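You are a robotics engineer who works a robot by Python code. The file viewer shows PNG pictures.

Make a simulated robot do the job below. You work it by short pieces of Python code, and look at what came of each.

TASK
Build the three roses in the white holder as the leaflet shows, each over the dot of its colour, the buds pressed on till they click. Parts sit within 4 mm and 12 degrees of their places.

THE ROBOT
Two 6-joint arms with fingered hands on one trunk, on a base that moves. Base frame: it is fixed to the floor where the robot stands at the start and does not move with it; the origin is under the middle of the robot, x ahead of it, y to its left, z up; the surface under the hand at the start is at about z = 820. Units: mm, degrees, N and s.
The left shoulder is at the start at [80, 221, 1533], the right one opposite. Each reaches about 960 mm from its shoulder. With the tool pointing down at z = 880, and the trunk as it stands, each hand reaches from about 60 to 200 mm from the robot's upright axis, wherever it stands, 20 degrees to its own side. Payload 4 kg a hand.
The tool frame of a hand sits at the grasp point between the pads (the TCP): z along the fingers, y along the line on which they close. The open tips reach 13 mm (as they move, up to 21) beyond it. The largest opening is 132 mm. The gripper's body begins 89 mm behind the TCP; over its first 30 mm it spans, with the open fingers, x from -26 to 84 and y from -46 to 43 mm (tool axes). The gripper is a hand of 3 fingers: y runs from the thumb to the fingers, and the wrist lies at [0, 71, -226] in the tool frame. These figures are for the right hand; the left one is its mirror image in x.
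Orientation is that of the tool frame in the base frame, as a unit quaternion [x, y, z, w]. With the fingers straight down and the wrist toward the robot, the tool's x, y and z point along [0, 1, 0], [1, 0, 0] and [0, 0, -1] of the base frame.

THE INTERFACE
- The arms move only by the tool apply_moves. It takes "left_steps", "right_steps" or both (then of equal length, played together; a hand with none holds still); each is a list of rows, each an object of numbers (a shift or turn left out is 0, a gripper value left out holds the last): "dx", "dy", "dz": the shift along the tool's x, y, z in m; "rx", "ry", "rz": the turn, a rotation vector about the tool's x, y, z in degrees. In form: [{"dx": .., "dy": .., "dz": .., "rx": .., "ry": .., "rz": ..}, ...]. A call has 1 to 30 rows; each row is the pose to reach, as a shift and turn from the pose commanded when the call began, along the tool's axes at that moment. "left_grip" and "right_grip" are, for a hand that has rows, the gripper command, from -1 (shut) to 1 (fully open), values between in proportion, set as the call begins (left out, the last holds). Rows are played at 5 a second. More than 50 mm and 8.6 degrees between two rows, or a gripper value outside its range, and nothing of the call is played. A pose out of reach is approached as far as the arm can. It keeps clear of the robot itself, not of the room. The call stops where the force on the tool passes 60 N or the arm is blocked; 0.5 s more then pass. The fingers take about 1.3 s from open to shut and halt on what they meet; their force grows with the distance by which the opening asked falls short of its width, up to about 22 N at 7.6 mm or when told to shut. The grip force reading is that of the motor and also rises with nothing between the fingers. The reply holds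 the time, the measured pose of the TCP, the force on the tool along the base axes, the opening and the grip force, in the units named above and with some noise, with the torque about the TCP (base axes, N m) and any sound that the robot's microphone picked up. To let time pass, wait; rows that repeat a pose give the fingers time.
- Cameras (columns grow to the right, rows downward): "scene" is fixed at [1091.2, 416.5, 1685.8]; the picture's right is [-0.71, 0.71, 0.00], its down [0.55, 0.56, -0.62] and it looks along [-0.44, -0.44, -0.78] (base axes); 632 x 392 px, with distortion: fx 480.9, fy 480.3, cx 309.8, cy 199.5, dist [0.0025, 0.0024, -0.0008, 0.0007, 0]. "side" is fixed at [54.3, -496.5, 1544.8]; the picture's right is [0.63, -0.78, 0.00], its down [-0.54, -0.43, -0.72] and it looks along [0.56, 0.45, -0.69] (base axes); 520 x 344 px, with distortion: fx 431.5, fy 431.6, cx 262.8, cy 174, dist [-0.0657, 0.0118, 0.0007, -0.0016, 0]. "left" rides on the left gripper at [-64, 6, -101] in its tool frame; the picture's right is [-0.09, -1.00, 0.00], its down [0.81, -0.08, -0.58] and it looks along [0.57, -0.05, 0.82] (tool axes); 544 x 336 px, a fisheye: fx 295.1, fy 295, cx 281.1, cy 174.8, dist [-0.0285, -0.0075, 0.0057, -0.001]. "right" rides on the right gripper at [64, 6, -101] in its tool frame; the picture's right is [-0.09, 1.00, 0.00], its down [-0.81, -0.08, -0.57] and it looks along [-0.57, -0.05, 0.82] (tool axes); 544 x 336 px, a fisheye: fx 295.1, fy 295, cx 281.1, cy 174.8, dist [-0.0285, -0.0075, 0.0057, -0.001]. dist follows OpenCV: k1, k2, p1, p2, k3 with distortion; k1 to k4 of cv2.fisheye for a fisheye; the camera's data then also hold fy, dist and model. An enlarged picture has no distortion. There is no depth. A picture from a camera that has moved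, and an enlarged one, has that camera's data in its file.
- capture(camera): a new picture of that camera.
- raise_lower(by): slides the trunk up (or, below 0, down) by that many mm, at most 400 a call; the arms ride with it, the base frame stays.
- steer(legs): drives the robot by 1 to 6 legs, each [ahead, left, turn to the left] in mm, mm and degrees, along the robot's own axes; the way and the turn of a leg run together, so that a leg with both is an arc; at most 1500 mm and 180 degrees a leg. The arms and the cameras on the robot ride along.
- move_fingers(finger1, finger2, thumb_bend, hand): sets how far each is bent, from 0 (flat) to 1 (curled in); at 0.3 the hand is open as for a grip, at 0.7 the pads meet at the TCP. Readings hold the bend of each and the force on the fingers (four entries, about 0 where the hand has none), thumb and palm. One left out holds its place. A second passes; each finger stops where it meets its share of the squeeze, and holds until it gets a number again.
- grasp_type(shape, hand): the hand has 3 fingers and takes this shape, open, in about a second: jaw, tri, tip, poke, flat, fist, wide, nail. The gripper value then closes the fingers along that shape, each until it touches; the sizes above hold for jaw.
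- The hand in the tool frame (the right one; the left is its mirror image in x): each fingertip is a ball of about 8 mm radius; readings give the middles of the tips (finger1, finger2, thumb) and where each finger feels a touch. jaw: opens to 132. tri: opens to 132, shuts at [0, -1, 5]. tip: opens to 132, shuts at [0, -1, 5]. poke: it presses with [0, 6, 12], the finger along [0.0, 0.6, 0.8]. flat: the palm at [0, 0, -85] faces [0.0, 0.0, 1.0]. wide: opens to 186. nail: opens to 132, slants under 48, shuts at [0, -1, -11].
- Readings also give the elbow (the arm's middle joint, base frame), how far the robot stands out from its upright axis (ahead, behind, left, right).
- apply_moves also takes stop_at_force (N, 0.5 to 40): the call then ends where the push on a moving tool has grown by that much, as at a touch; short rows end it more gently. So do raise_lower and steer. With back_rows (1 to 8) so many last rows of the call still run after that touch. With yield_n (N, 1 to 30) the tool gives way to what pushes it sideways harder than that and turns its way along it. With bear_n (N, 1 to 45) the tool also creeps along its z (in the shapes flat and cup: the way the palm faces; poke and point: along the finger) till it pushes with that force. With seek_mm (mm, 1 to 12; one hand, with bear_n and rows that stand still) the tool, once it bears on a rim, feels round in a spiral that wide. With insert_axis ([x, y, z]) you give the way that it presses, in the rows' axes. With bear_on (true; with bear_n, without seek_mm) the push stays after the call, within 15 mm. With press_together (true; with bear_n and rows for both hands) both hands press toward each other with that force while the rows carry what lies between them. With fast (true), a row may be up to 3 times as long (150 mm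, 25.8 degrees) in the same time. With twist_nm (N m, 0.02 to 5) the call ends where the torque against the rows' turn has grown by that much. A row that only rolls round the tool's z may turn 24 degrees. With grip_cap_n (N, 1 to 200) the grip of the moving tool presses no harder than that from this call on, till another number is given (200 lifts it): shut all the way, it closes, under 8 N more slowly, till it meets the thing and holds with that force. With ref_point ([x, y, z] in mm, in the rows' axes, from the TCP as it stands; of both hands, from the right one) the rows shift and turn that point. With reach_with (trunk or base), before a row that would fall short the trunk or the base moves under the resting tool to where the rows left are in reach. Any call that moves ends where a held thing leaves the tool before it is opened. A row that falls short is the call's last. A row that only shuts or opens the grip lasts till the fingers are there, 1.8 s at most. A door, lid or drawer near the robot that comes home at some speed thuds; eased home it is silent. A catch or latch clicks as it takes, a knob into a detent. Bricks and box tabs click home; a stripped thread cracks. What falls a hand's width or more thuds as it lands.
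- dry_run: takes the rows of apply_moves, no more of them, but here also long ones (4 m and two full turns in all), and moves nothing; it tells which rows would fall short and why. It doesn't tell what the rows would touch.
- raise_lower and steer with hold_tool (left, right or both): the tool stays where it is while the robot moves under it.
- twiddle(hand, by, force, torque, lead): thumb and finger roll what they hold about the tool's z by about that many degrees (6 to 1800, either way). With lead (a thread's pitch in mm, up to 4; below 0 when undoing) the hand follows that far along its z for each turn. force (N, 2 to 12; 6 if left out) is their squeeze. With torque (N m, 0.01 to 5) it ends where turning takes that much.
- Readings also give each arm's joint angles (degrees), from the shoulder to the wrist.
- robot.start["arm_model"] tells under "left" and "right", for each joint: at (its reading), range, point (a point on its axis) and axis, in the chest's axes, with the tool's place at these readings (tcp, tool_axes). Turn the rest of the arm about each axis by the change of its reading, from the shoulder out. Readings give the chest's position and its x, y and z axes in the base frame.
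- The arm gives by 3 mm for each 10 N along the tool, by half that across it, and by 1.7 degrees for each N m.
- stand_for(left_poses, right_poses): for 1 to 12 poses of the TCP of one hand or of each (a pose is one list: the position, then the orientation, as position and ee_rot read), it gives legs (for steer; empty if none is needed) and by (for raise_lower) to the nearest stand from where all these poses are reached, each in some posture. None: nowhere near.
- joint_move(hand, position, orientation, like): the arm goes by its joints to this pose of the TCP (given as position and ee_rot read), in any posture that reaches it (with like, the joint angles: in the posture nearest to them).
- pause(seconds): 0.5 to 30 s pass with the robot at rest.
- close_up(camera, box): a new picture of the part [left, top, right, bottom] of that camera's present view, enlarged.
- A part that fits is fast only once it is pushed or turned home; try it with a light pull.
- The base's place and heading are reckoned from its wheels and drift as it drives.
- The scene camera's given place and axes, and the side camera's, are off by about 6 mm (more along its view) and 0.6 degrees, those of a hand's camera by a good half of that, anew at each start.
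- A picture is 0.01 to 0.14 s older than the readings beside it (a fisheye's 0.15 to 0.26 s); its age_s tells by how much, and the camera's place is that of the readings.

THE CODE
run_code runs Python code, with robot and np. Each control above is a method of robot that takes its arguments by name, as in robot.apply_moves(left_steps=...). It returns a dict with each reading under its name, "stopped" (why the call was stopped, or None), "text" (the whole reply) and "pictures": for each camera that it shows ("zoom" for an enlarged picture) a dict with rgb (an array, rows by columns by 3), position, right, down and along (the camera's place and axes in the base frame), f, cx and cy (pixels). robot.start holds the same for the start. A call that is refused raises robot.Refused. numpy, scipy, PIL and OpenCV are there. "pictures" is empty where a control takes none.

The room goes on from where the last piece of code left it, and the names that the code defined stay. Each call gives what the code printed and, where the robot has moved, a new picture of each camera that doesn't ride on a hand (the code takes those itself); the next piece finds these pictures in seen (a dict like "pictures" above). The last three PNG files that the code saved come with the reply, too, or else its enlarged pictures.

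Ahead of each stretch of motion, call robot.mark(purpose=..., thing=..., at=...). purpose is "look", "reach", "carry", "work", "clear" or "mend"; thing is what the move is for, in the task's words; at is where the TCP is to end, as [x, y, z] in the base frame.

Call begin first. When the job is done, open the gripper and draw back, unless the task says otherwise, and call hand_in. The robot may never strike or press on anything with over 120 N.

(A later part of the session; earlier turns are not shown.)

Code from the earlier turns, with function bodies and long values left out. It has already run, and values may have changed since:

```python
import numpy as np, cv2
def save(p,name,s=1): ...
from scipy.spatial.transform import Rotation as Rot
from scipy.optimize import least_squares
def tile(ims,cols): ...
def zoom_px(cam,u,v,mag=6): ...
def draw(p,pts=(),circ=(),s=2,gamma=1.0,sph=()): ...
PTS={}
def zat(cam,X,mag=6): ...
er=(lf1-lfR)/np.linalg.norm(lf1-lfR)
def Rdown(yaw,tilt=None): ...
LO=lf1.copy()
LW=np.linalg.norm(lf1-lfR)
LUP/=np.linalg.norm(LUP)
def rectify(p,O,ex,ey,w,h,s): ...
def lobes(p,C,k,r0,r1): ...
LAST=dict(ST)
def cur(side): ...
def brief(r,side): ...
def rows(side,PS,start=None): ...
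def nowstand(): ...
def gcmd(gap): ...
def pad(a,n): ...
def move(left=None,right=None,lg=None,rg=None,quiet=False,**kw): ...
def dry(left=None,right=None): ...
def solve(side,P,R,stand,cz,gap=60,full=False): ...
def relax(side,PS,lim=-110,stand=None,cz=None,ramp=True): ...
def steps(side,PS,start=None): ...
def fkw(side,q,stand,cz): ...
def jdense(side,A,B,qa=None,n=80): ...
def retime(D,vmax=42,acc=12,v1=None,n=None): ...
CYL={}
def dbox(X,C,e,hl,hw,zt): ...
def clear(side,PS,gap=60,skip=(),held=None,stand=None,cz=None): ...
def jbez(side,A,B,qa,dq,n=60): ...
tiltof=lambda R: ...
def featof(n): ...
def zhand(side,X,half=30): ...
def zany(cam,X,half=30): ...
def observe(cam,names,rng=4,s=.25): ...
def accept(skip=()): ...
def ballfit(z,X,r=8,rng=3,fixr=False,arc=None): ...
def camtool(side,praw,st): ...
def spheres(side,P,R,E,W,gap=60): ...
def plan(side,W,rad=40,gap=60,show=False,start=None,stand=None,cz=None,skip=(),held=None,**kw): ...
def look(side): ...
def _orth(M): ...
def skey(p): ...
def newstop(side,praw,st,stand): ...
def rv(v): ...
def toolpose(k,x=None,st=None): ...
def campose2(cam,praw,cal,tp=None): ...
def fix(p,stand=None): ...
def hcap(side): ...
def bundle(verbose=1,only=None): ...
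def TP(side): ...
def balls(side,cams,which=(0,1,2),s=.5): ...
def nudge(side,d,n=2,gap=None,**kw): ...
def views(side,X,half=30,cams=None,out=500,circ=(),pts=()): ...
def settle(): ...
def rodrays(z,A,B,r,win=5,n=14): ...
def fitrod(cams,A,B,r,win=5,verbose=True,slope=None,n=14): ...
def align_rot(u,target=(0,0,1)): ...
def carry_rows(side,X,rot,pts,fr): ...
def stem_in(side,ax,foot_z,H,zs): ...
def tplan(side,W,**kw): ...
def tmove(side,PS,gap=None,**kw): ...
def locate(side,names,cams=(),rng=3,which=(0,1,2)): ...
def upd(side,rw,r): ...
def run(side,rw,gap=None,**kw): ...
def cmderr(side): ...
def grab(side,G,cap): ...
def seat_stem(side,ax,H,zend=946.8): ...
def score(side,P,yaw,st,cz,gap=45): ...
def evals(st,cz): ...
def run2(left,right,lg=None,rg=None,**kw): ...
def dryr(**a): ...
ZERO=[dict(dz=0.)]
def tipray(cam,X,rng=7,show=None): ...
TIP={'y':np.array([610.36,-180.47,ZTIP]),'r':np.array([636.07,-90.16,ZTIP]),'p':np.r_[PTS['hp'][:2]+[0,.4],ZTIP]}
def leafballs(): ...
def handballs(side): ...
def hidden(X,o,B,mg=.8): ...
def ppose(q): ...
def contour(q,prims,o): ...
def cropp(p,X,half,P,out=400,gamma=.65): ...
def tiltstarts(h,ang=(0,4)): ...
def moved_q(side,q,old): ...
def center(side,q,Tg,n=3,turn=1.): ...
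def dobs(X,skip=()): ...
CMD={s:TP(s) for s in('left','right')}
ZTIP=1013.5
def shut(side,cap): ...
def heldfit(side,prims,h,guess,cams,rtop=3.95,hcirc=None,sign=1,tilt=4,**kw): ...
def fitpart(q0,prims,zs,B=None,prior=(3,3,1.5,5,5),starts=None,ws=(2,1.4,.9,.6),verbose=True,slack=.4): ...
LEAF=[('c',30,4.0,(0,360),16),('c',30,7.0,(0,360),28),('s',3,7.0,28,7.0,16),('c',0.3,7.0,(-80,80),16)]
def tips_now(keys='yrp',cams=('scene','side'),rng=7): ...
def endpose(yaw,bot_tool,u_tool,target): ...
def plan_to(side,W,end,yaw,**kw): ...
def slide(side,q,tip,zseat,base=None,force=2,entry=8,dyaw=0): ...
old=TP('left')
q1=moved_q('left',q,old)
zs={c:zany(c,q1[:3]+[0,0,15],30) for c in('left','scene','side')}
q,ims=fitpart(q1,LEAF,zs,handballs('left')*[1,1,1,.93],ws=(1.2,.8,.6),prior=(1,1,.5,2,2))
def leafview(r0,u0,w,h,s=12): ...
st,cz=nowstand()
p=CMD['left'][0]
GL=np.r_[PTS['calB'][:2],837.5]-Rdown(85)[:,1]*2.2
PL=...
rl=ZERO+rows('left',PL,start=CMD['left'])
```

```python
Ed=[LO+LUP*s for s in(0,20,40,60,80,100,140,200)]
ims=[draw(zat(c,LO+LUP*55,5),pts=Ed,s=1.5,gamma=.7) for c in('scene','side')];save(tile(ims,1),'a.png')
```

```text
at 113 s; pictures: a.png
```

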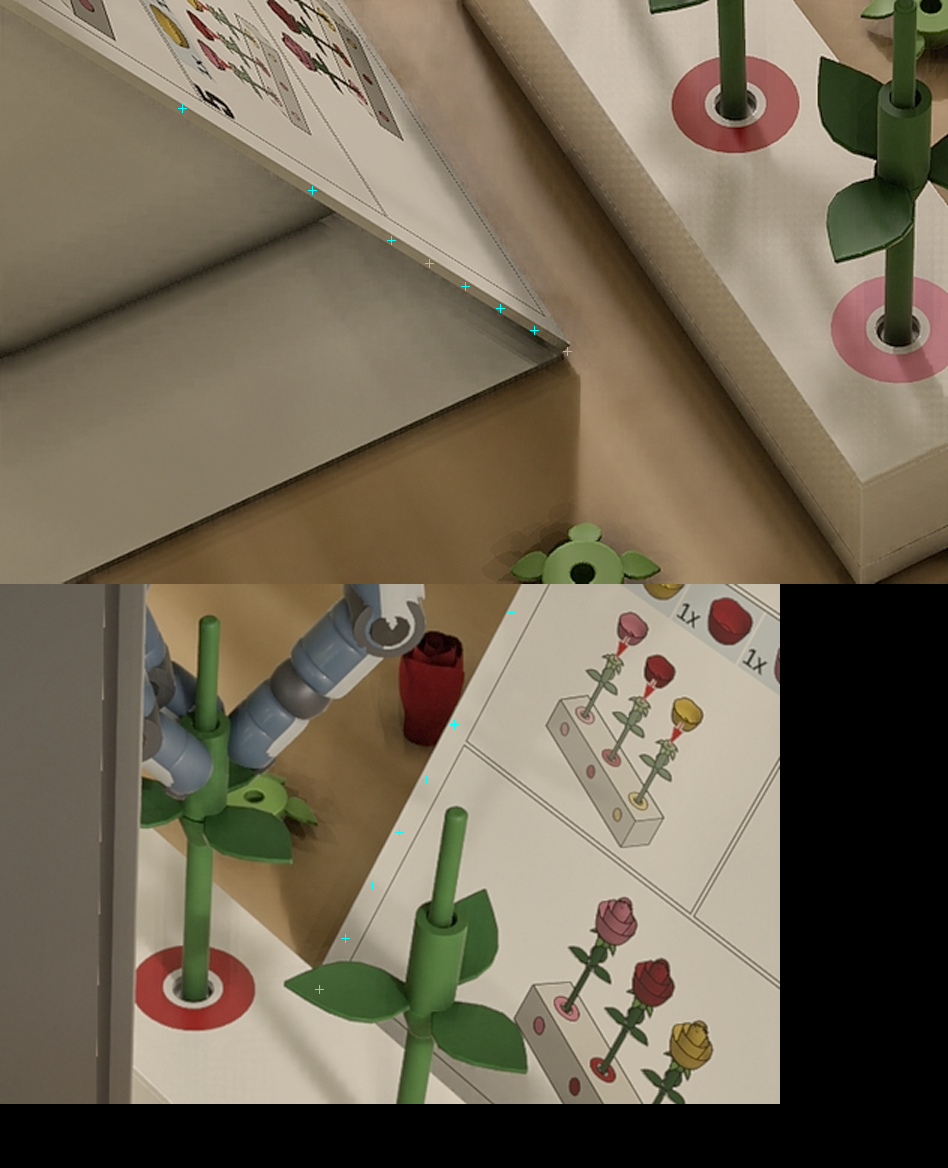

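```python
GL=np.r_[PTS['calB'][:2],838]-Rdown(87)[:,1]*2.2
PL=plan('left',[(p[0],p[1],1062,130),(745,-26,1045,100),(*GL[:2],930,88),(*GL,87)],start=CMD['left'],rad=[22,50,45,0],gap=34,skip=('rr','calB'),vmax=36,v1=3.5)
robot.mark(purpose='reach',thing='first calyx',at=[*GL[:2],835.5])
run('left',ZERO+rows('left',PL,start=CMD['left']),gap=34);settle()
ims=locate('left',['calB','hr','hp'],['scene'],which=(2,));cmderr('left')
P,R=TP('left');print('err',P-GL,'top in tool',R.T@(PTS['calB']-P))
save(tile(ims,6),'b.png');save(tile(views('left',PTS['calB'],38,cams=['left','scene'],out=600),2),'a.png')
```

```text
left rows 19 joint margin 8@0 leaflet 9@15 max dq 12 end q [-15.  -1.   0.  73.  42. -76.  79.]
   clear [('leaflet', (9, 15)), ('rp_', (20, 16)), ('holder', (34, 18)), ('ry_', (37, 0))] steps 32 6.3
left t 118.7 stop: None | p [760.5 -24.5 838.2] yaw 86.9 tilt 0.16 F [0.4, 0.1, 0.5] gap 34.7 grip 0.1 ff [0.0, 0.1, 0.0, 0.1, 0.0, 0.0] q [-14.5, -2.0, 0.0, 73.9, 41.6, -76.1, 78.2] cz 1583.8
   > left joints allow a turn about the tool's z of: [270.0, -70.0]
   calB [-1.1  -0.24] r 3.57 e 0.01 
scene 2 off [-0.77 -0.01  0.27] e 0.11
true [762.25 -24.31 838.83] yaw 86.83 tilt 0.15 x [-0.   -0.   -0.    0.78  0.18 -0.3 ]
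true-cmd [0.11 0.55 0.83] [-0.06  0.14 -0.17]
err [0.11 0.55 0.83] top in tool [0.07 1.65 5.56]
at 119 s; pictures: scene, side, b.png, a.png
```

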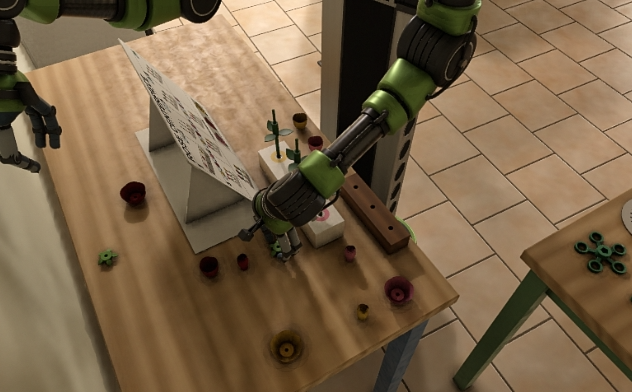

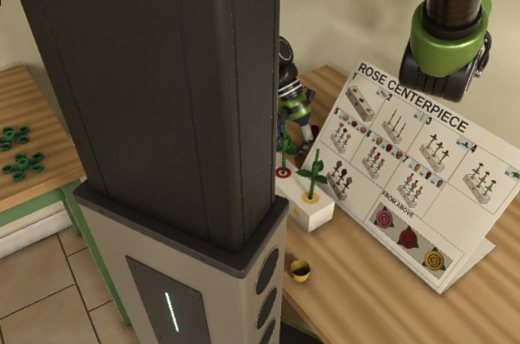

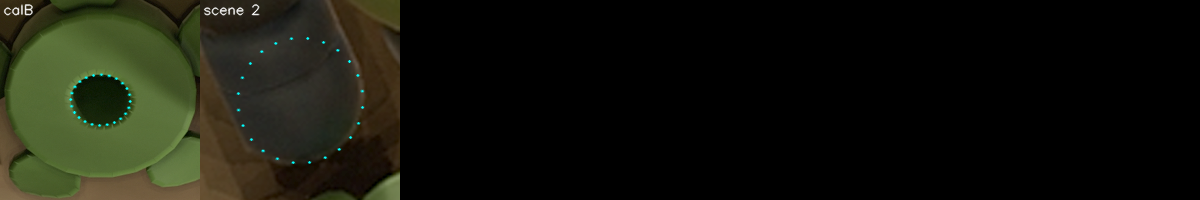

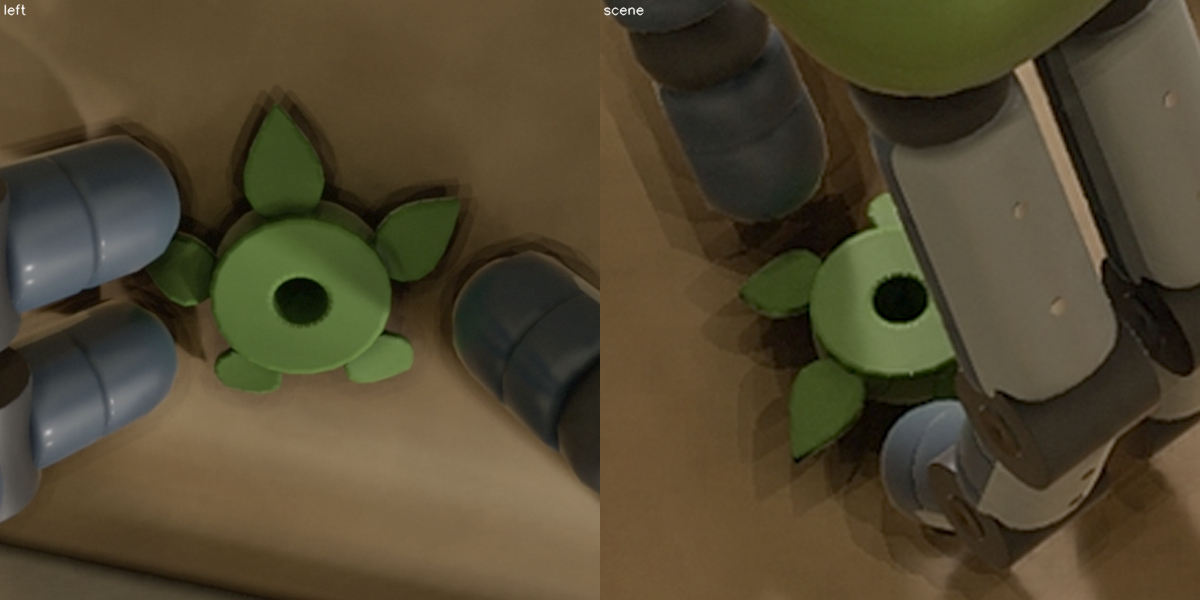

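```python
def tnudge(side,dt,n=1,**kw):
    return run(side,[dict(dx=float(dt[0])/1000*f,dy=float(dt[1])/1000*f,dz=float(dt[2])/1000*f) for f in np.arange(1,n+1)/n],**kw)
tnudge('left',[0,-.3,3.6]);r=shut('left',6);hcap('left')
save(tile(views('left',PTS['calB'],32,cams=['left','scene'],out=600),2),'a.png')
```

```text
left t 119.8 stop: None | p [760.3 -24.3 834.5] yaw 86.9 tilt 0.16 F [0.2, 1.2, 0.3] gap 34.7 grip 0.2 ff [0.1, 0.3, 0.1, 0.1, 0.0, 0.1] q [-14.7, -1.7, 0.0, 72.9, 41.7, -75.5, 77.9] cz 1583.8
   > left joints allow a turn about the tool's z of: [270.0, -70.0]
left t 121.0 stop: None | p [760.4 -24.2 834.9] yaw 86.9 tilt 0.16 F [-0.5, 0.2, 0.2] gap 18.2 grip 5.0 ff [3.6, 0.6, 0.1, 0.0, 2.2, 0.0] q [-14.7, -1.7, 0.0, 73.0, 41.7, -75.5, 77.9] cz 1583.8
   > left_mean force: [0.02, 0.11, 0.75]
   > left_touch: [[-9.8, 11.3, 8.4], [3.8, 15.4, 6.0], [-0.8, -16.8, 6.0]]
   > right_mean force: [-0.09, -0.05, -0.11]
   > left joints allow a turn about the tool's z of: [270.0, -70.0]
[[-12.2, 13.8, 6.0], [12.7, 16.4, 4.9], [-0.1, -23.3, 5.5]]
at 121 s; pictures: scene, side, a.png
```

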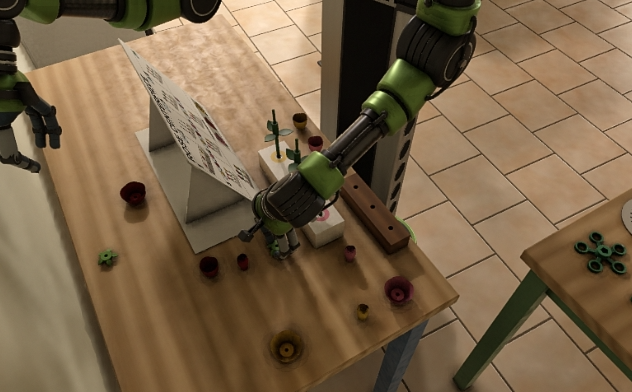

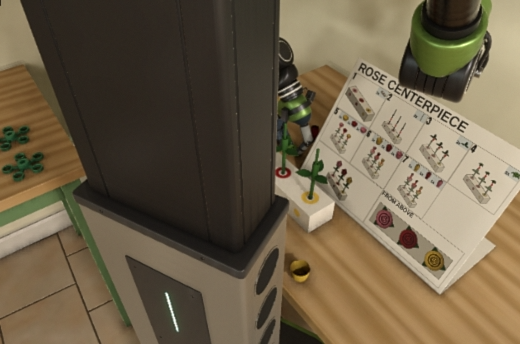

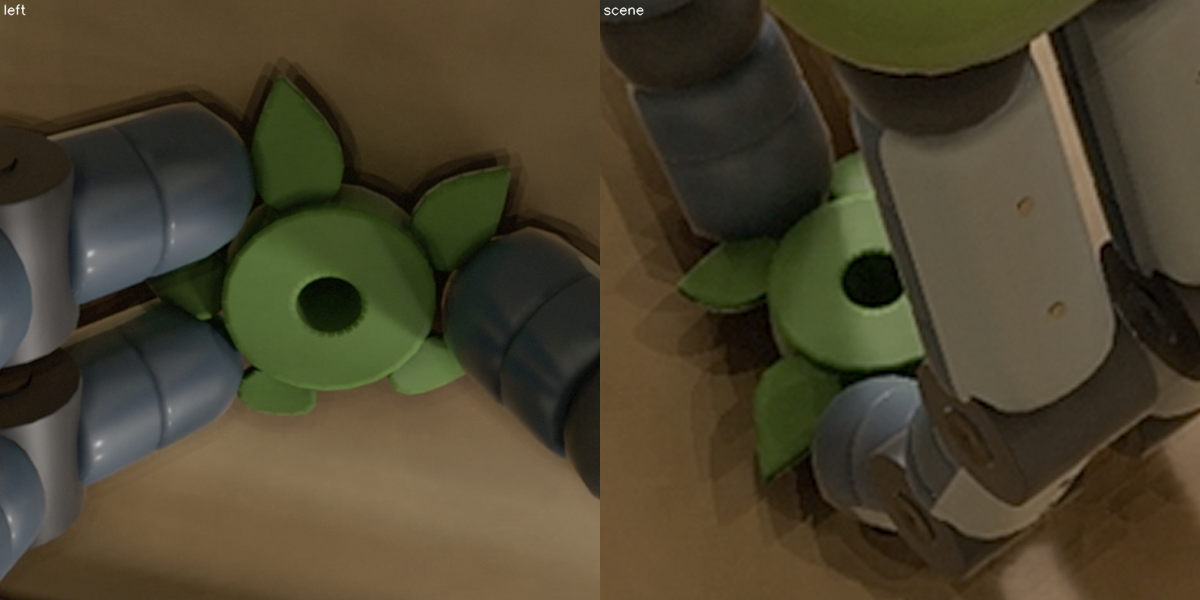

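```python
settle();brief(LAST,'left');print(LAST['left_fingertips']);hcap('left')
save(tile(views('left',PTS['calB'],32,cams=['left','scene'],out=600),2),'a.png')
```

```text
left t 121.5 stop: None | p [760.1 -24.4 834.5] yaw 86.9 tilt 0.16 F [0.2, 0.2, 0.0] gap 18.2 grip 5.5 ff [3.8, 3.5, 0.1, 0.1, 7.1, 0.1] q [-14.7, -1.7, 0.0, 72.9, 41.7, -75.5, 77.9] cz 1583.8
   > left_mean force: [0.05, -0.21, 0.87]
   > left_touch: [[-9.6, 8.9, 5.3], [10.3, 10.2, 5.8], [0.5, -16.1, 5.4]]
   > right_mean force: [-0.01, -0.06, -0.09]
[[-12.0, 15.3, 4.7], [11.9, 14.3, 5.9], [-0.8, -21.1, 4.5]]
at 122 s; pictures: scene, side, a.png
```

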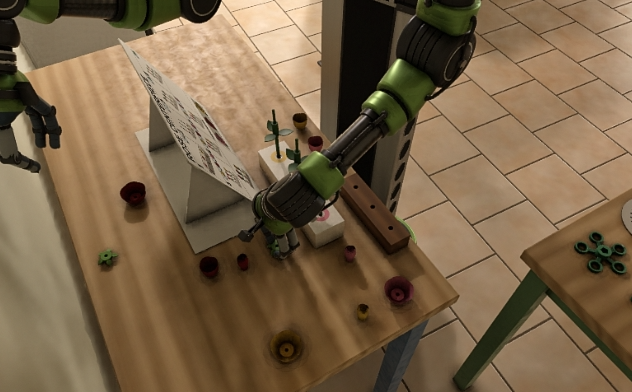

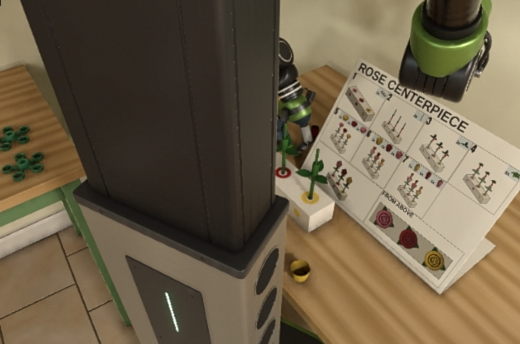

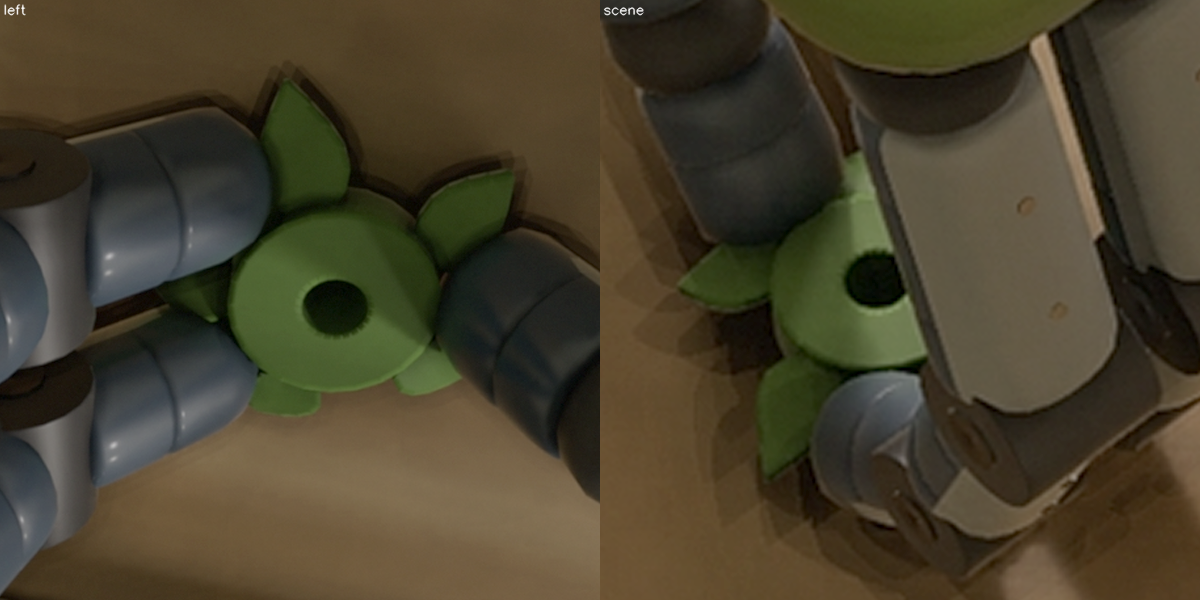

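```python
st,cz=nowstand()
for k in 'yrp':
    X=PTS['h'+k];print(k,'L',[(y,round(score('left',(*X[:2],1040),y,st,cz,20))) for y in(44,106,116)],'R',[(y,round(score('right',(*X[:2],1040),y,st,cz,20))) for y in(-33,-43,-95,-105,-115)])
print([(y,round(score('right',(539,-101,835),y,st,cz,34))) for y in(18,-53.6,-125)])
ims=tips_now();save(tile(ims,8),'a.png')
```

```text
y L [(44, 26), (106, 60), (116, 22)] R [(-33, 16), (-43, 35), (-95, 38), (-105, 37), (-115, -1)]
r L [(44, -7), (106, 56), (116, 53)] R [(-33, 27), (-43, 47), (-95, 57), (-105, 17), (-115, -24)]
p L [(44, -43), (106, 58), (116, 54)] R [(-33, 39), (-43, 57), (-95, 42), (-105, 5), (-115, -15)]
[(18, 53), (-53.6, 117), (-125, 76)]
y [('scene', array([ 0.51, -5.54]), np.float64(0.77), 0.05), ('side', array([ 0.31, -5.68]), np.float64(1.0), 0.13)]
r [('scene', array([ 0.48, -0.95]), np.float64(0.88), 0.1), ('side', array([ 0.62, -1.06]), np.float64(1.0), 0.2)]
p [('scene', array([2.29, 5.31]), np.float64(0.05), 0.12)]
at 122 s; pictures: a.png
```

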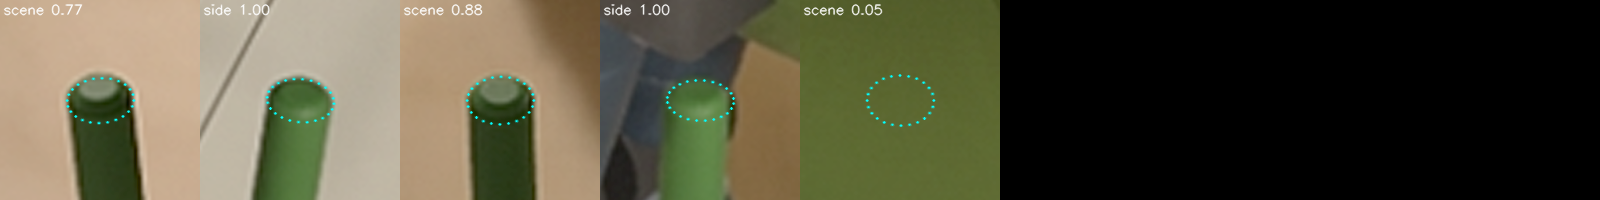

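```python
CYL.pop('calB');p=CMD['left'][0];yw=116;E=endpose(yw,[0,-2.3,14],[0,0,-1],np.r_[PTS['hp'][:2],ZTIP+17])
calballs=[([0,-2,8],7)]+[([19*np.cos(a),-2+19*np.sin(a),8],7) for a in np.arange(10)*np.pi/5]
PL=plan_to('left',[(p[0],p[1],960,88),(735,-12,1060,105)],E,yw,rad=[50,45,0],gap=18,held=calballs,acc=8,v1=4,vmax=38)
rl=rows('left',PL,start=CMD['left']);dryr(left_steps=rl)
robot.mark(purpose='carry',thing='first calyx',at=[*E[0][:2],992])
run('left',rl);settle();print(LAST['left_fingertips'])
ims=locate('left',['hp','hr','hy','calA']);cmderr('left')
ims+=tips_now('p',['scene','left'])
CAL_=[('c',12.5,3.55,(0,360),20),('c',12.5,11.3,(0,360),44)]
q,im2=heldfit('left',CAL_,12.5,[0,-2.3,1.7],['left','scene'],rtop=3.55,prior=(3,3,.6,4,4),tilt=5);print('bottom-tip',q[:3]-TIP['p'])
save(tile(im2+views('left',TIP['p'],36,out=440,pts=[TIP['p']]),2),'a.png');save(tile(ims,6),'b.png')
```

```text
left rows 15 joint margin 17@14 leaflet 11@1 max dq 7 end q [-11. -27.   0. 130.  36. -84. 119.]
   clear [('leaflet', (11, 1)), ('rp', (14, 14)), ('rp_', (20, 0)), ('holder', (35, 0))] steps 36 4.7
dry: every row is in reach
left t 124.9 stop: None | p [ 659.3    5.  1044.5] yaw 116.0 tilt 0.00 F [-0.2, 0.8, 0.3] gap 18.2 grip 6.0 ff [4.1, 3.6, 0.1, 0.0, 6.8, 0.0] q [-10.9, -27.7, 0.0, 130.1, 35.6, -83.7, 117.7] cz 1584.1
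   > left_touch: [[-11.4, 9.6, 5.3], [11.6, 9.6, 4.9], [0.1, -14.9, 5.9]]
   > left joints allow a turn about the tool's z of: [40.0, -40.0]
[[-11.6, 13.9, 4.0], [11.9, 14.5, 4.5], [1.0, -20.3, 3.4]]
   hp [-0.38  0.64] r 18.93 e 0.03 
   hr [-0.56  0.44] r 18.90 e 0.01 
   hy [-0.8   0.33] r 18.97 e 0.08 
   calA [3.1  3.01] r 3.62 e 0.12 REJECTED
true [ 661.47    4.32 1044.12] yaw 116.01 tilt 0.06 x [-0.01 -0.04  0.06  0.27 -0.55 -0.26]
true-cmd [ 1.18  0.33 -0.38] [ 0.04 -0.04  0.01]
p [('scene', array([ 7.78, -3.4 ]), np.float64(0.41), 0.09), ('left', array([-2.06,  5.53]), np.float64(0.33), 0.19)]
  top in tool [-0.44 -1.4   1.7 ]
part [ 662.62    4.14 1029.94   -0.65   -2.07] hand-cam slack [-0.09 -0.02  0.09] score 92 {'left': (63, 0.07), 'scene': (58, 0.06)}
bottom-tip [ 1.29  1.81 16.44]
at 125 s; pictures: scene, side, a.png, b.png
```

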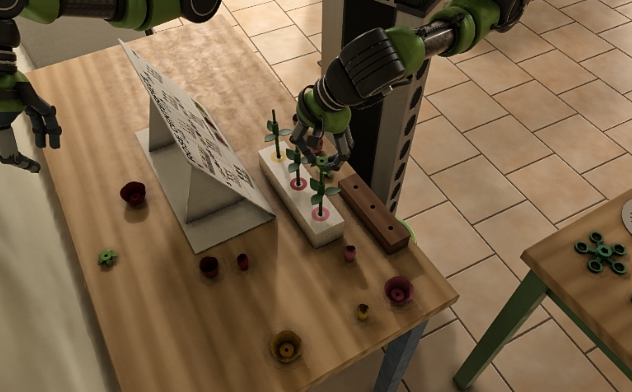

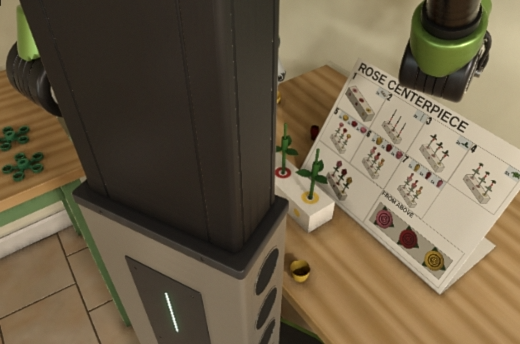

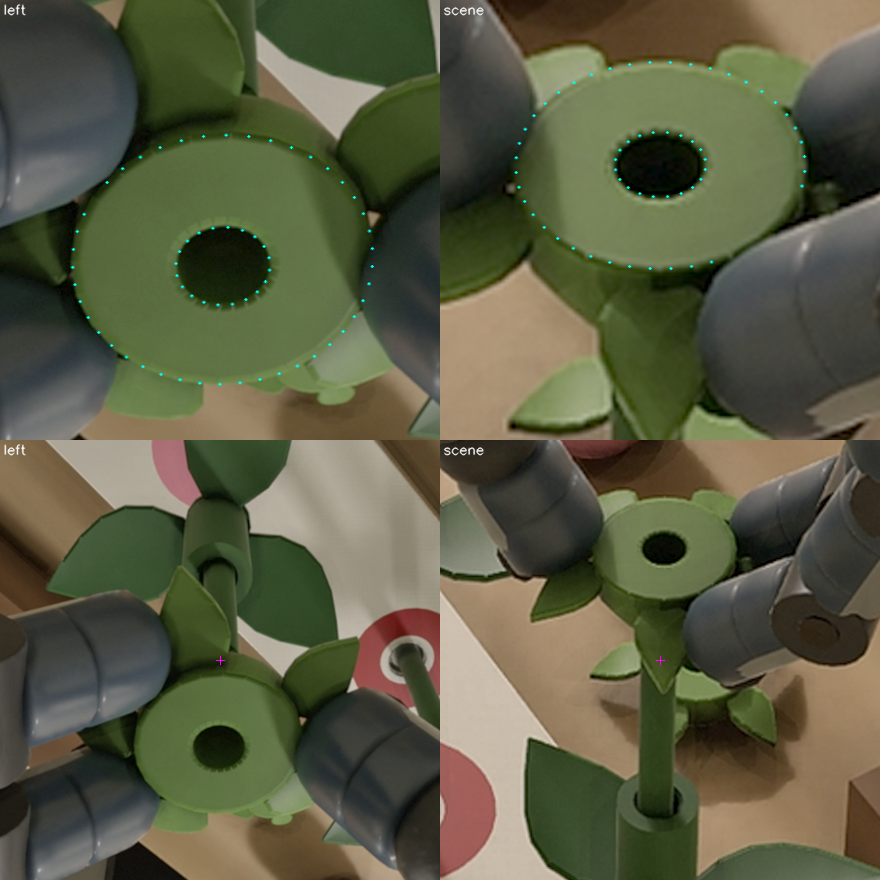

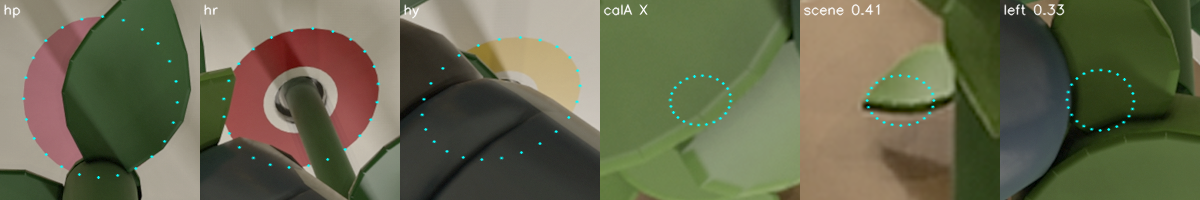

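```python
LEAFS=[('c',30,4.0,(-100,100),10),('c',30,7.0,(-140,140),24),('s',8,7.0,28,7.0,10)]
def leaf_on(k,cams,zprior=.3,z0=948.,B=None):
    H=PTS['h'+k];g=H[:2]+(TIP[k]-H)[:2]*(948-855)/(ZTIP-855);t=np.degrees((TIP[k]-H)[:2]/(ZTIP-855))
    zs={c:zany(c,np.r_[g,965],25) for c in cams};zs={c:z for c,z in zs.items() if z is not None}
    return fitpart(np.r_[g,z0,t],LEAFS,zs,B,prior=(3,3,zprior,1.5,1.5),ws=(2.5,1.5,.9,.6))
ims=[]
for k in 'yr':
    ql,im=leaf_on(k,['scene','side'],3,B=handballs('left'));O,u=ppose(ql);ims+=im;print(k,'tube top',O+u*30,'tip',TIP[k])
def stemaxis(k,cams,B=None,zr=(984,1008),ztop=978.):
    H=PTS['h'+k];ql,im=leaf_on(k,cams,.15,ztop-30,B);O,u=ppose(ql);Tt=O+u*30;g=lambda z:np.r_[H[:2]+(Tt-H)[:2]*(z-855)/(ztop-855),z];RS=[]
    for c in cams:
        for a,b,r in((zr[0],zr[1],3),(886,925,3.9)):
            z=zany(c,g((a+b)/2),(b-a)/2+8)
            if z is not None: RS+=rodrays(z,g(a),g(b),r,1.6,10)
    def f(q):
        P=np.r_[q[:2],855];u=np.r_[q[2:],1.]
        return np.r_[[(P-o)@np.cross(d,u)/np.linalg.norm(np.cross(d,u))/.35 for o,d,_,_ in RS],(q[:2]-H[:2])/.5,(q[:2]+q[2:]*(Tt[2]-855)-Tt[:2])/.35]
    s=least_squares(f,np.r_[H[:2],(Tt-H)[:2]/(ztop-855)],loss='soft_l1');q=s.x;tip=np.r_[q[:2]+q[2:]*(ZTIP-855),ZTIP]
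    print(k,'tip-hole',(tip-H)[:2],'tube-hole',(Tt-H)[:2],'rays',len(RS),'rms %.2f'%np.sqrt(np.mean(s.fun**2)));return tip,im
tp_,im=stemaxis('r',['scene'],handballs('left'));print('check vs',(TIP['r']-PTS['hr'])[:2])
tp_,im=stemaxis('p',['scene','left'],handballs('left'));ims+=im;save(tile(ims,3),'a.png')
```

```text
part [ 610.91 -185.36  947.67    0.28   -1.81] hand-cam slack [0. 0. 0.] score 80 {'scene': (54, 0.05), 'side': (54, 0.06)}
y tube top [ 611.05 -186.3   977.66] tip [ 611.41 -186.84 1013.5 ]
part [636.19 -91.07 947.69   0.22   0.36] hand-cam slack [0. 0. 0.] score 66 {'scene': (40, 0.05), 'side': (54, 0.06)}
r tube top [636.3  -90.88 977.69] tip [ 636.67  -90.63 1013.5 ]
part [636.57 -90.53 948.    -0.09  -0.17] hand-cam slack [0. 0. 0.] score 27 {'scene': (40, 0.07)}
r tip-hole [ 0.39 -1.18] tube-hole [ 0.4 -1. ] rays 10 rms 0.49
check vs [ 0.55 -1.01]
part [661.59   2.77 948.    -0.16  -0.2 ] hand-cam slack [-0.03  0.08 -0.  ] score 88 {'scene': (54, 0.08), 'left': (54, 0.06)}
p tip-hole [0.82 0.77] tube-hole [0.21 0.74] rays 27 rms 1.62
at 125 s; pictures: a.png
```

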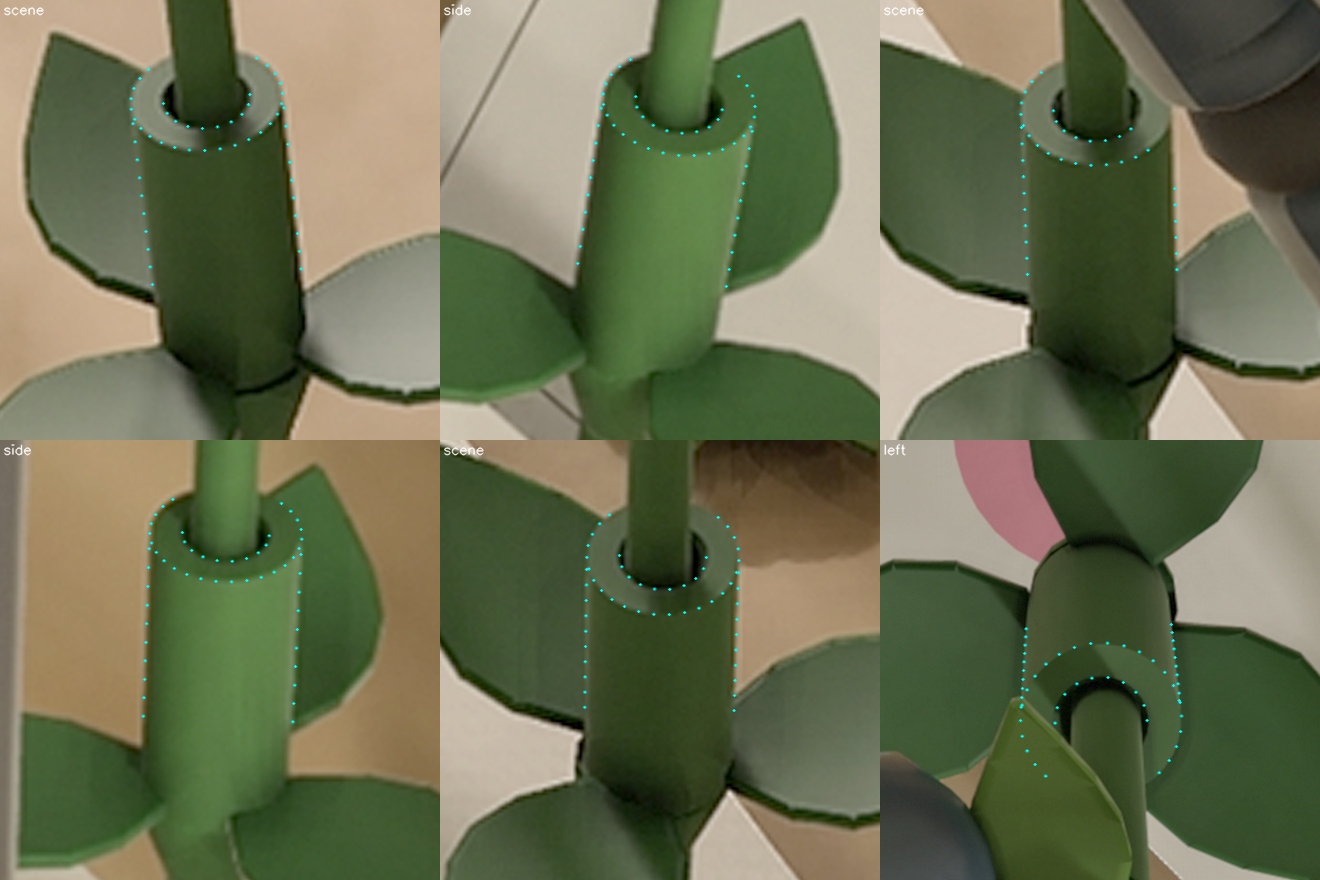

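```python
ZTUBE=977.7;TIP['p']=np.r_[PTS['hp'][:2]+[.4,.5],ZTIP];q=np.array([662.55,3.9,1029.9,0,0])
def slide(side,q,tip,zseat,base=None,force=2,entry=6,dyaw=0,turn=0):
    O,u=ppose(q);e=tip-O;h=O[2]-(tip[2]+1);drop=O[2]-zseat;n=max(2,int(np.ceil((h-2)/4)))
    a=np.minimum(1,np.arange(1,n+1)/n*1.5);b=np.arange(1,n+1)/n
    pts=[O+[e[0]*a_,e[1]*a_,-max(h-2,0)*b_] for a_,b_ in zip(a,b)];rots=[align_rot(u)*turn*a_ for a_ in a]
    ds=list(np.arange(h,h+entry+.1,2))
    if ds[-1]>drop-1: ds=[d for d in ds if d<drop-1]
    ds+=list(np.arange(ds[-1]+3.5,drop-4,4.8));ds+=[d for d in(drop-2.5,) if d>ds[-1]+.5]+[drop]
    e1=e if base is None else base-O
    for d in ds:
        f=np.clip((d-h-4)/max(drop-h-4,1),0,1);ee=e*(1-f)+e1*f;pts.append(O+[ee[0],ee[1],-d]);rots.append(align_rot(u)*turn+np.array([0,0,np.radians(dyaw)])*f)
    P,R=TP(side);o=[]
    for Y,v in zip(pts,rots): Q=Rot.from_rotvec(v).as_matrix();o.append((Y+Q@(P-O),Q@R))
    return run(side,rows(side,o,start=(P,R)),stop_at_force=force)
r=slide('left',q,TIP['p'],ZTUBE+.3,base=PTS['hp']);hcap('left')
save(tile(views('left',np.r_[PTS['hp'][:2],990],40,cams=['scene','left'],out=500),2),'a.png')
```

```text
left t 127.5 stop: stopped in row 8 (left hand): the force on the tool changed by as much as was asked; the commanded pose now lies on the row's line, as far along as the tool got | p [ 657.4    1.8 1028.2] yaw 116.0 tilt 0.00 F [-0.3, 0.5, 0.0] gap 18.2 grip 6.3 ff [4.4, 3.7, 0.1, 0.0, 7.2, 0.1] q [-11.5, -28.3, 0.0, 127.8, 35.6, -81.0, 116.5] cz 1584.1
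   > left_touch: [[-10.8, 10.5, 5.2], [10.3, 11.2, 5.2], [0.2, -14.8, 5.2]]
   > left joints allow a turn about the tool's z of: [50.0, -40.0]
   > stopped in row 8 (left hand): the force on the tool changed by as much as was asked; the commanded pose now lies on the row's line, as far along as the tool got
at 128 s; pictures: scene, side, a.png
```

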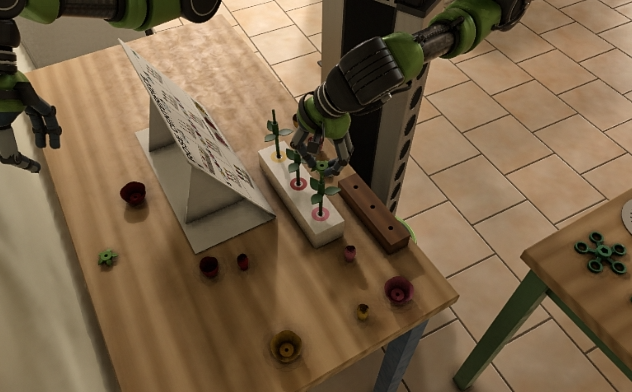

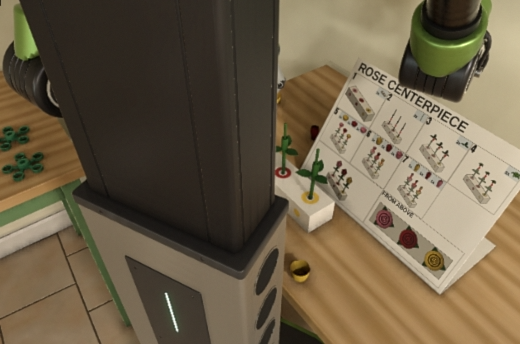

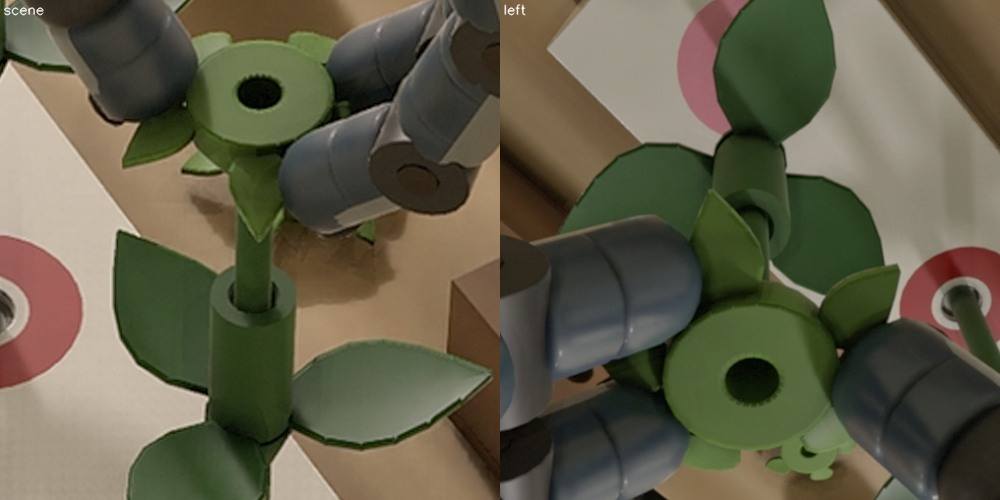

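```python
old=(np.array([661.47,4.32,1044.12]),Rdown(116.01));settle()
ims=locate('left',['hp','hr','hy']);cmderr('left');q1=moved_q('left',q,old);print('predicted',q1)
def refit(side,prims,q1,cams,h,**kw):
    zs={c:zany(c,q1[:3]+[0,0,h/2],max(30,h)) for c in cams};zs={c:z for c,z in zs.items() if z is not None}
    return fitpart(q1,prims,zs,handballs(side)*[1,1,1,.93],ws=(1.2,.8,.6),prior=kw.pop('prior',(1,1,.5,2,2)),**kw)
q,im2=refit('left',CAL_,q1,['left','scene'],12.5)
tp_,im=stemaxis('p',['scene','left'],handballs('left'),zr=(982,1000),ztop=ZTUBE);print('bottom-tip',q[:3]-tp_)
save(tile(im2+im,2),'a.png')
```

```text
hp [-0.48 -0.05] r 18.88 e 0.03 
   hr [-0.58 -0.02] r 18.86 e 0.02 
   hy [-0.89  0.03] r 19.04 e 0.15 REJECTED
true [ 659.49    1.88 1028.06] yaw 115.93 tilt 0.03 x [ 0.   -0.03  0.02  0.38  0.01 -0.05]
true-cmd [0. 0. 0.] [0. 0. 0.]
predicted [ 660.57    1.47 1013.84   -0.01   -0.03]
part [ 660.51    1.59 1013.95   -0.61   -1.8 ] hand-cam slack [ 0.02  0.11 -0.01] score 92 {'left': (63, 0.08), 'scene': (58, 0.03)}
part [660.81   1.59 947.71  -0.44  -0.39] hand-cam slack [ 0.03  0.13 -0.03] score 83 {'scene': (54, 0.06), 'left': (54, 0.09)}
p tip-hole [-0.94 -0.44] tube-hole [-0.71 -0.54] rays 27 rms 1.84
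bottom-tip [0.16 0.11 0.45]
at 128 s; pictures: scene, side, a.png
```

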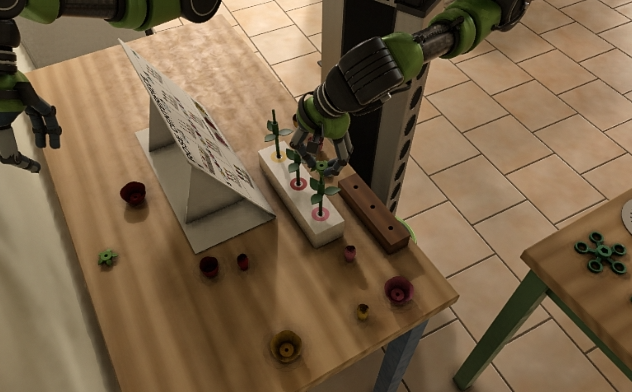

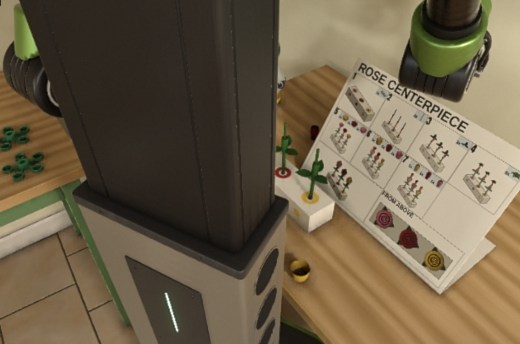

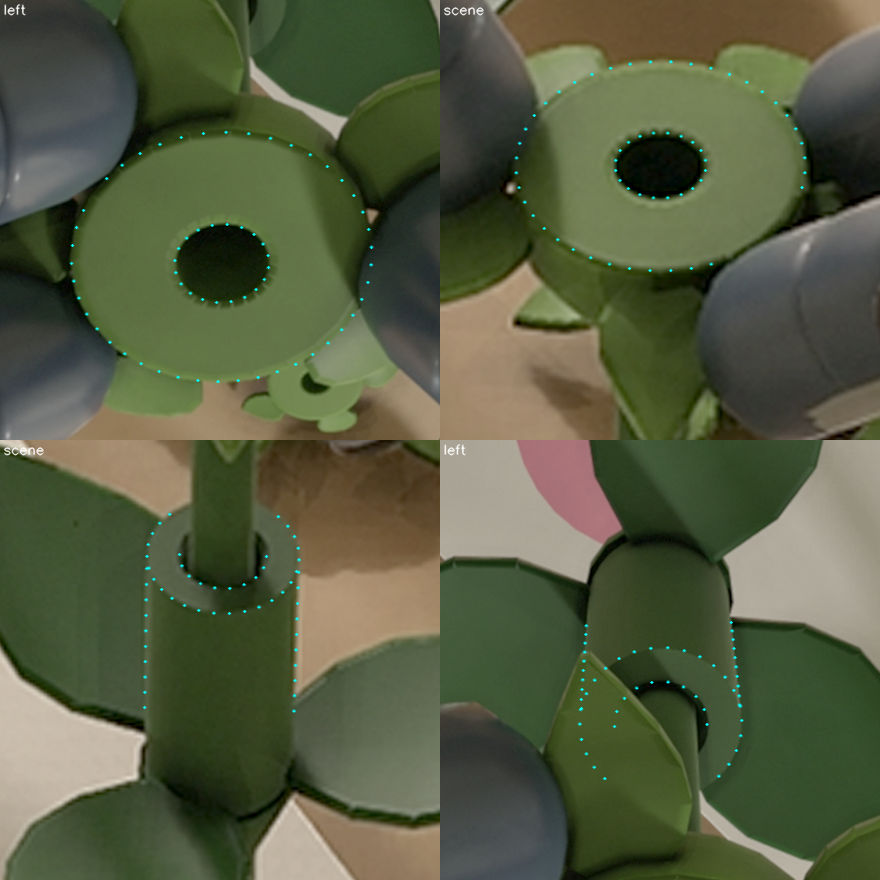

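```python
def down(side,q,zseat,base,force=4,slow=6):
    O,u=ppose(q);drop=O[2]-zseat;ds=list(np.arange(1.5,min(slow,drop-1)+.1,1.5));ds+=list(np.arange(ds[-1]+3,drop-4,4.5));ds+=[d for d in(drop-2.5,) if d>ds[-1]+.5]+[drop];e=base-O
    pts=[O+np.r_[e[:2]*np.clip((d-slow)/max(drop-slow,1),0,1),-d] for d in ds]
    return run(side,carry_rows(side,O,np.zeros(3),pts,[0]*len(pts)),stop_at_force=force)
r=down('left',q,ZTUBE+.3,PTS['hp']);hcap('left')
save(tile(views('left',np.r_[PTS['hp'][:2],990],40,cams=['scene','left'],out=500),2),'a.png')
```

```text
left t 131.0 stop: None | p [660.5   2.4 991.9] yaw 116.0 tilt 0.00 F [0.1, 0.6, 0.4] gap 19.3 grip 6.1 ff [4.9, 3.3, 0.0, 0.0, 7.6, 0.1] q [-11.3, -28.0, 0.0, 121.6, 36.4, -76.4, 112.8] cz 1584.2
   > left_touch: [[-11.1, 9.7, 5.1], [11.5, 9.7, 4.8], [0.5, -15.6, 6.2]]
   > left joints allow a turn about the tool's z of: [50.0, -40.0]
at 131 s; pictures: scene, side, a.png
```

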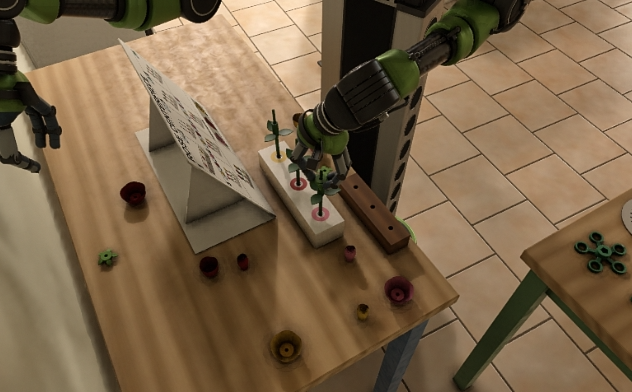

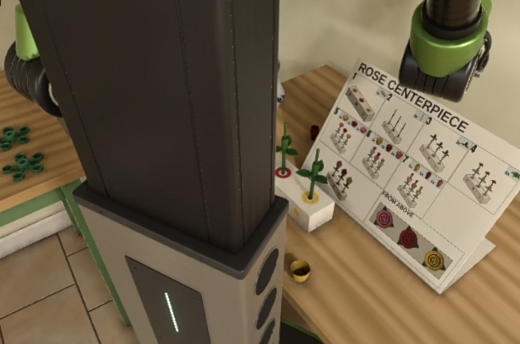

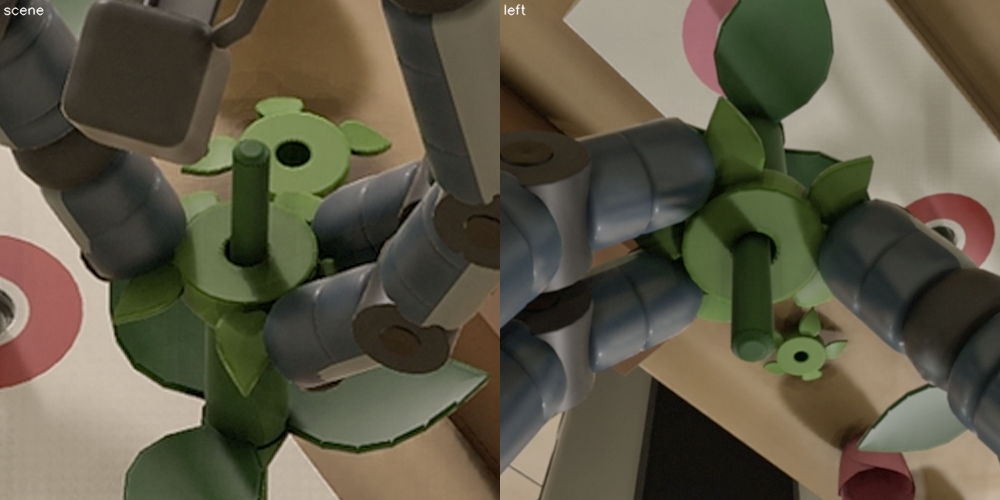

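```python
st,cz=nowstand();P,R=cur('right');s=solve('right',P,R,st,cz+3,34,full=True);print(s[0],LAST['right_joint angles'],s[1],LAST['right_elbow'])
TopE=[LO+LUP*302-er*r for r in np.linspace(0,LW,9)]
a=fix(zoom_px('scene',110,90,2.2));b=fix(zoom_px('side',420,80,2.2))
save(tile([draw(z,sph=list(zip(s[3],s[4])),pts=TopE,s=1.6,gamma=.7) for z in(a,b)],1),'a.png')
GR=np.r_[PTS['calC'][:2],838]-Rdown(-139.2)[:,1]*1.0
PR=plan('right',[(*GR[:2],1000,-139.2),(*GR,-139.2)],start=CMD['right'],gap=34,skip=('calC',),vmax=36,v1=3.5,show=True)
dryr(right_steps=rows('right',PR,start=CMD['right']))
```

```text
[  3.34  18.04   0.   100.36  20.67 -83.93 151.16] [3.4, 17.4, 0.0, 101.5, 20.7, -84.1, 151.2] [ 658.3  -345.3  1236.95] [658.2, -347.0, 1240.5]
[1028. -257. 1134.] -139 [  3.  18.   0. 100.  21. -83. 151.] 21 134
[1028. -258. 1116.] -139 [  4.  17.   0.  98.  21. -80. 150.] 22 131
[1029. -258. 1085.] -139 [  4.  16.   0.  94.  21. -76. 148.] 24 125
[1029. -258. 1051.] -139 [  4.  15.   0.  89.  22. -71. 146.] 26 115
[1030. -259. 1016.] -139 [  4.  14.   0.  84.  23. -65. 143.] 29 101
[1030. -259.  983.] -139 [  4.  14.   0.  79.  24. -60. 141.] 31 86
[1030. -259.  954.] -139 [  4.  15.   0.  73.  25. -56. 138.] 34 71
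[1030. -259.  928.] -139 [  4.  16.   0.  68.  27. -52. 136.] 36 58
[1030. -259.  905.] -139 [  4.  17.   0.  62.  29. -48. 133.] 39 48
[1030. -259.  886.] -139 [  4.  18.   0.  57.  31. -44. 130.] 42 40
[1030. -259.  870.] -139 [  4.  20.   0.  52.  33. -41. 127.] 45 35
[1030. -259.  857.] -139 [  4.  21.   0.  47.  35. -38. 125.] 45 32
[1030. -259.  847.] -139 [  4.  22.   0.  43.  37. -36. 122.] 41 30
[1030. -259.  841.] -139 [  4.  23.   0.  40.  38. -35. 120.] 38 30
[1030. -259.  838.] -139 [  4.  24.   0.  38.  39. -34. 119.] 36 30
right rows 15 joint margin 21@0 leaflet 30@13 max dq 6 end q [  4.  24.   0.  38.  39. -34. 119.]
   clear [('wall', (12, 5)), ('leaflet', (30, 12)), ('outR', (82, 14)), ('inR', (182, 14))] steps 35 0.0
dry: every row is in reach
at 131 s; pictures: scene, side, a.png
```

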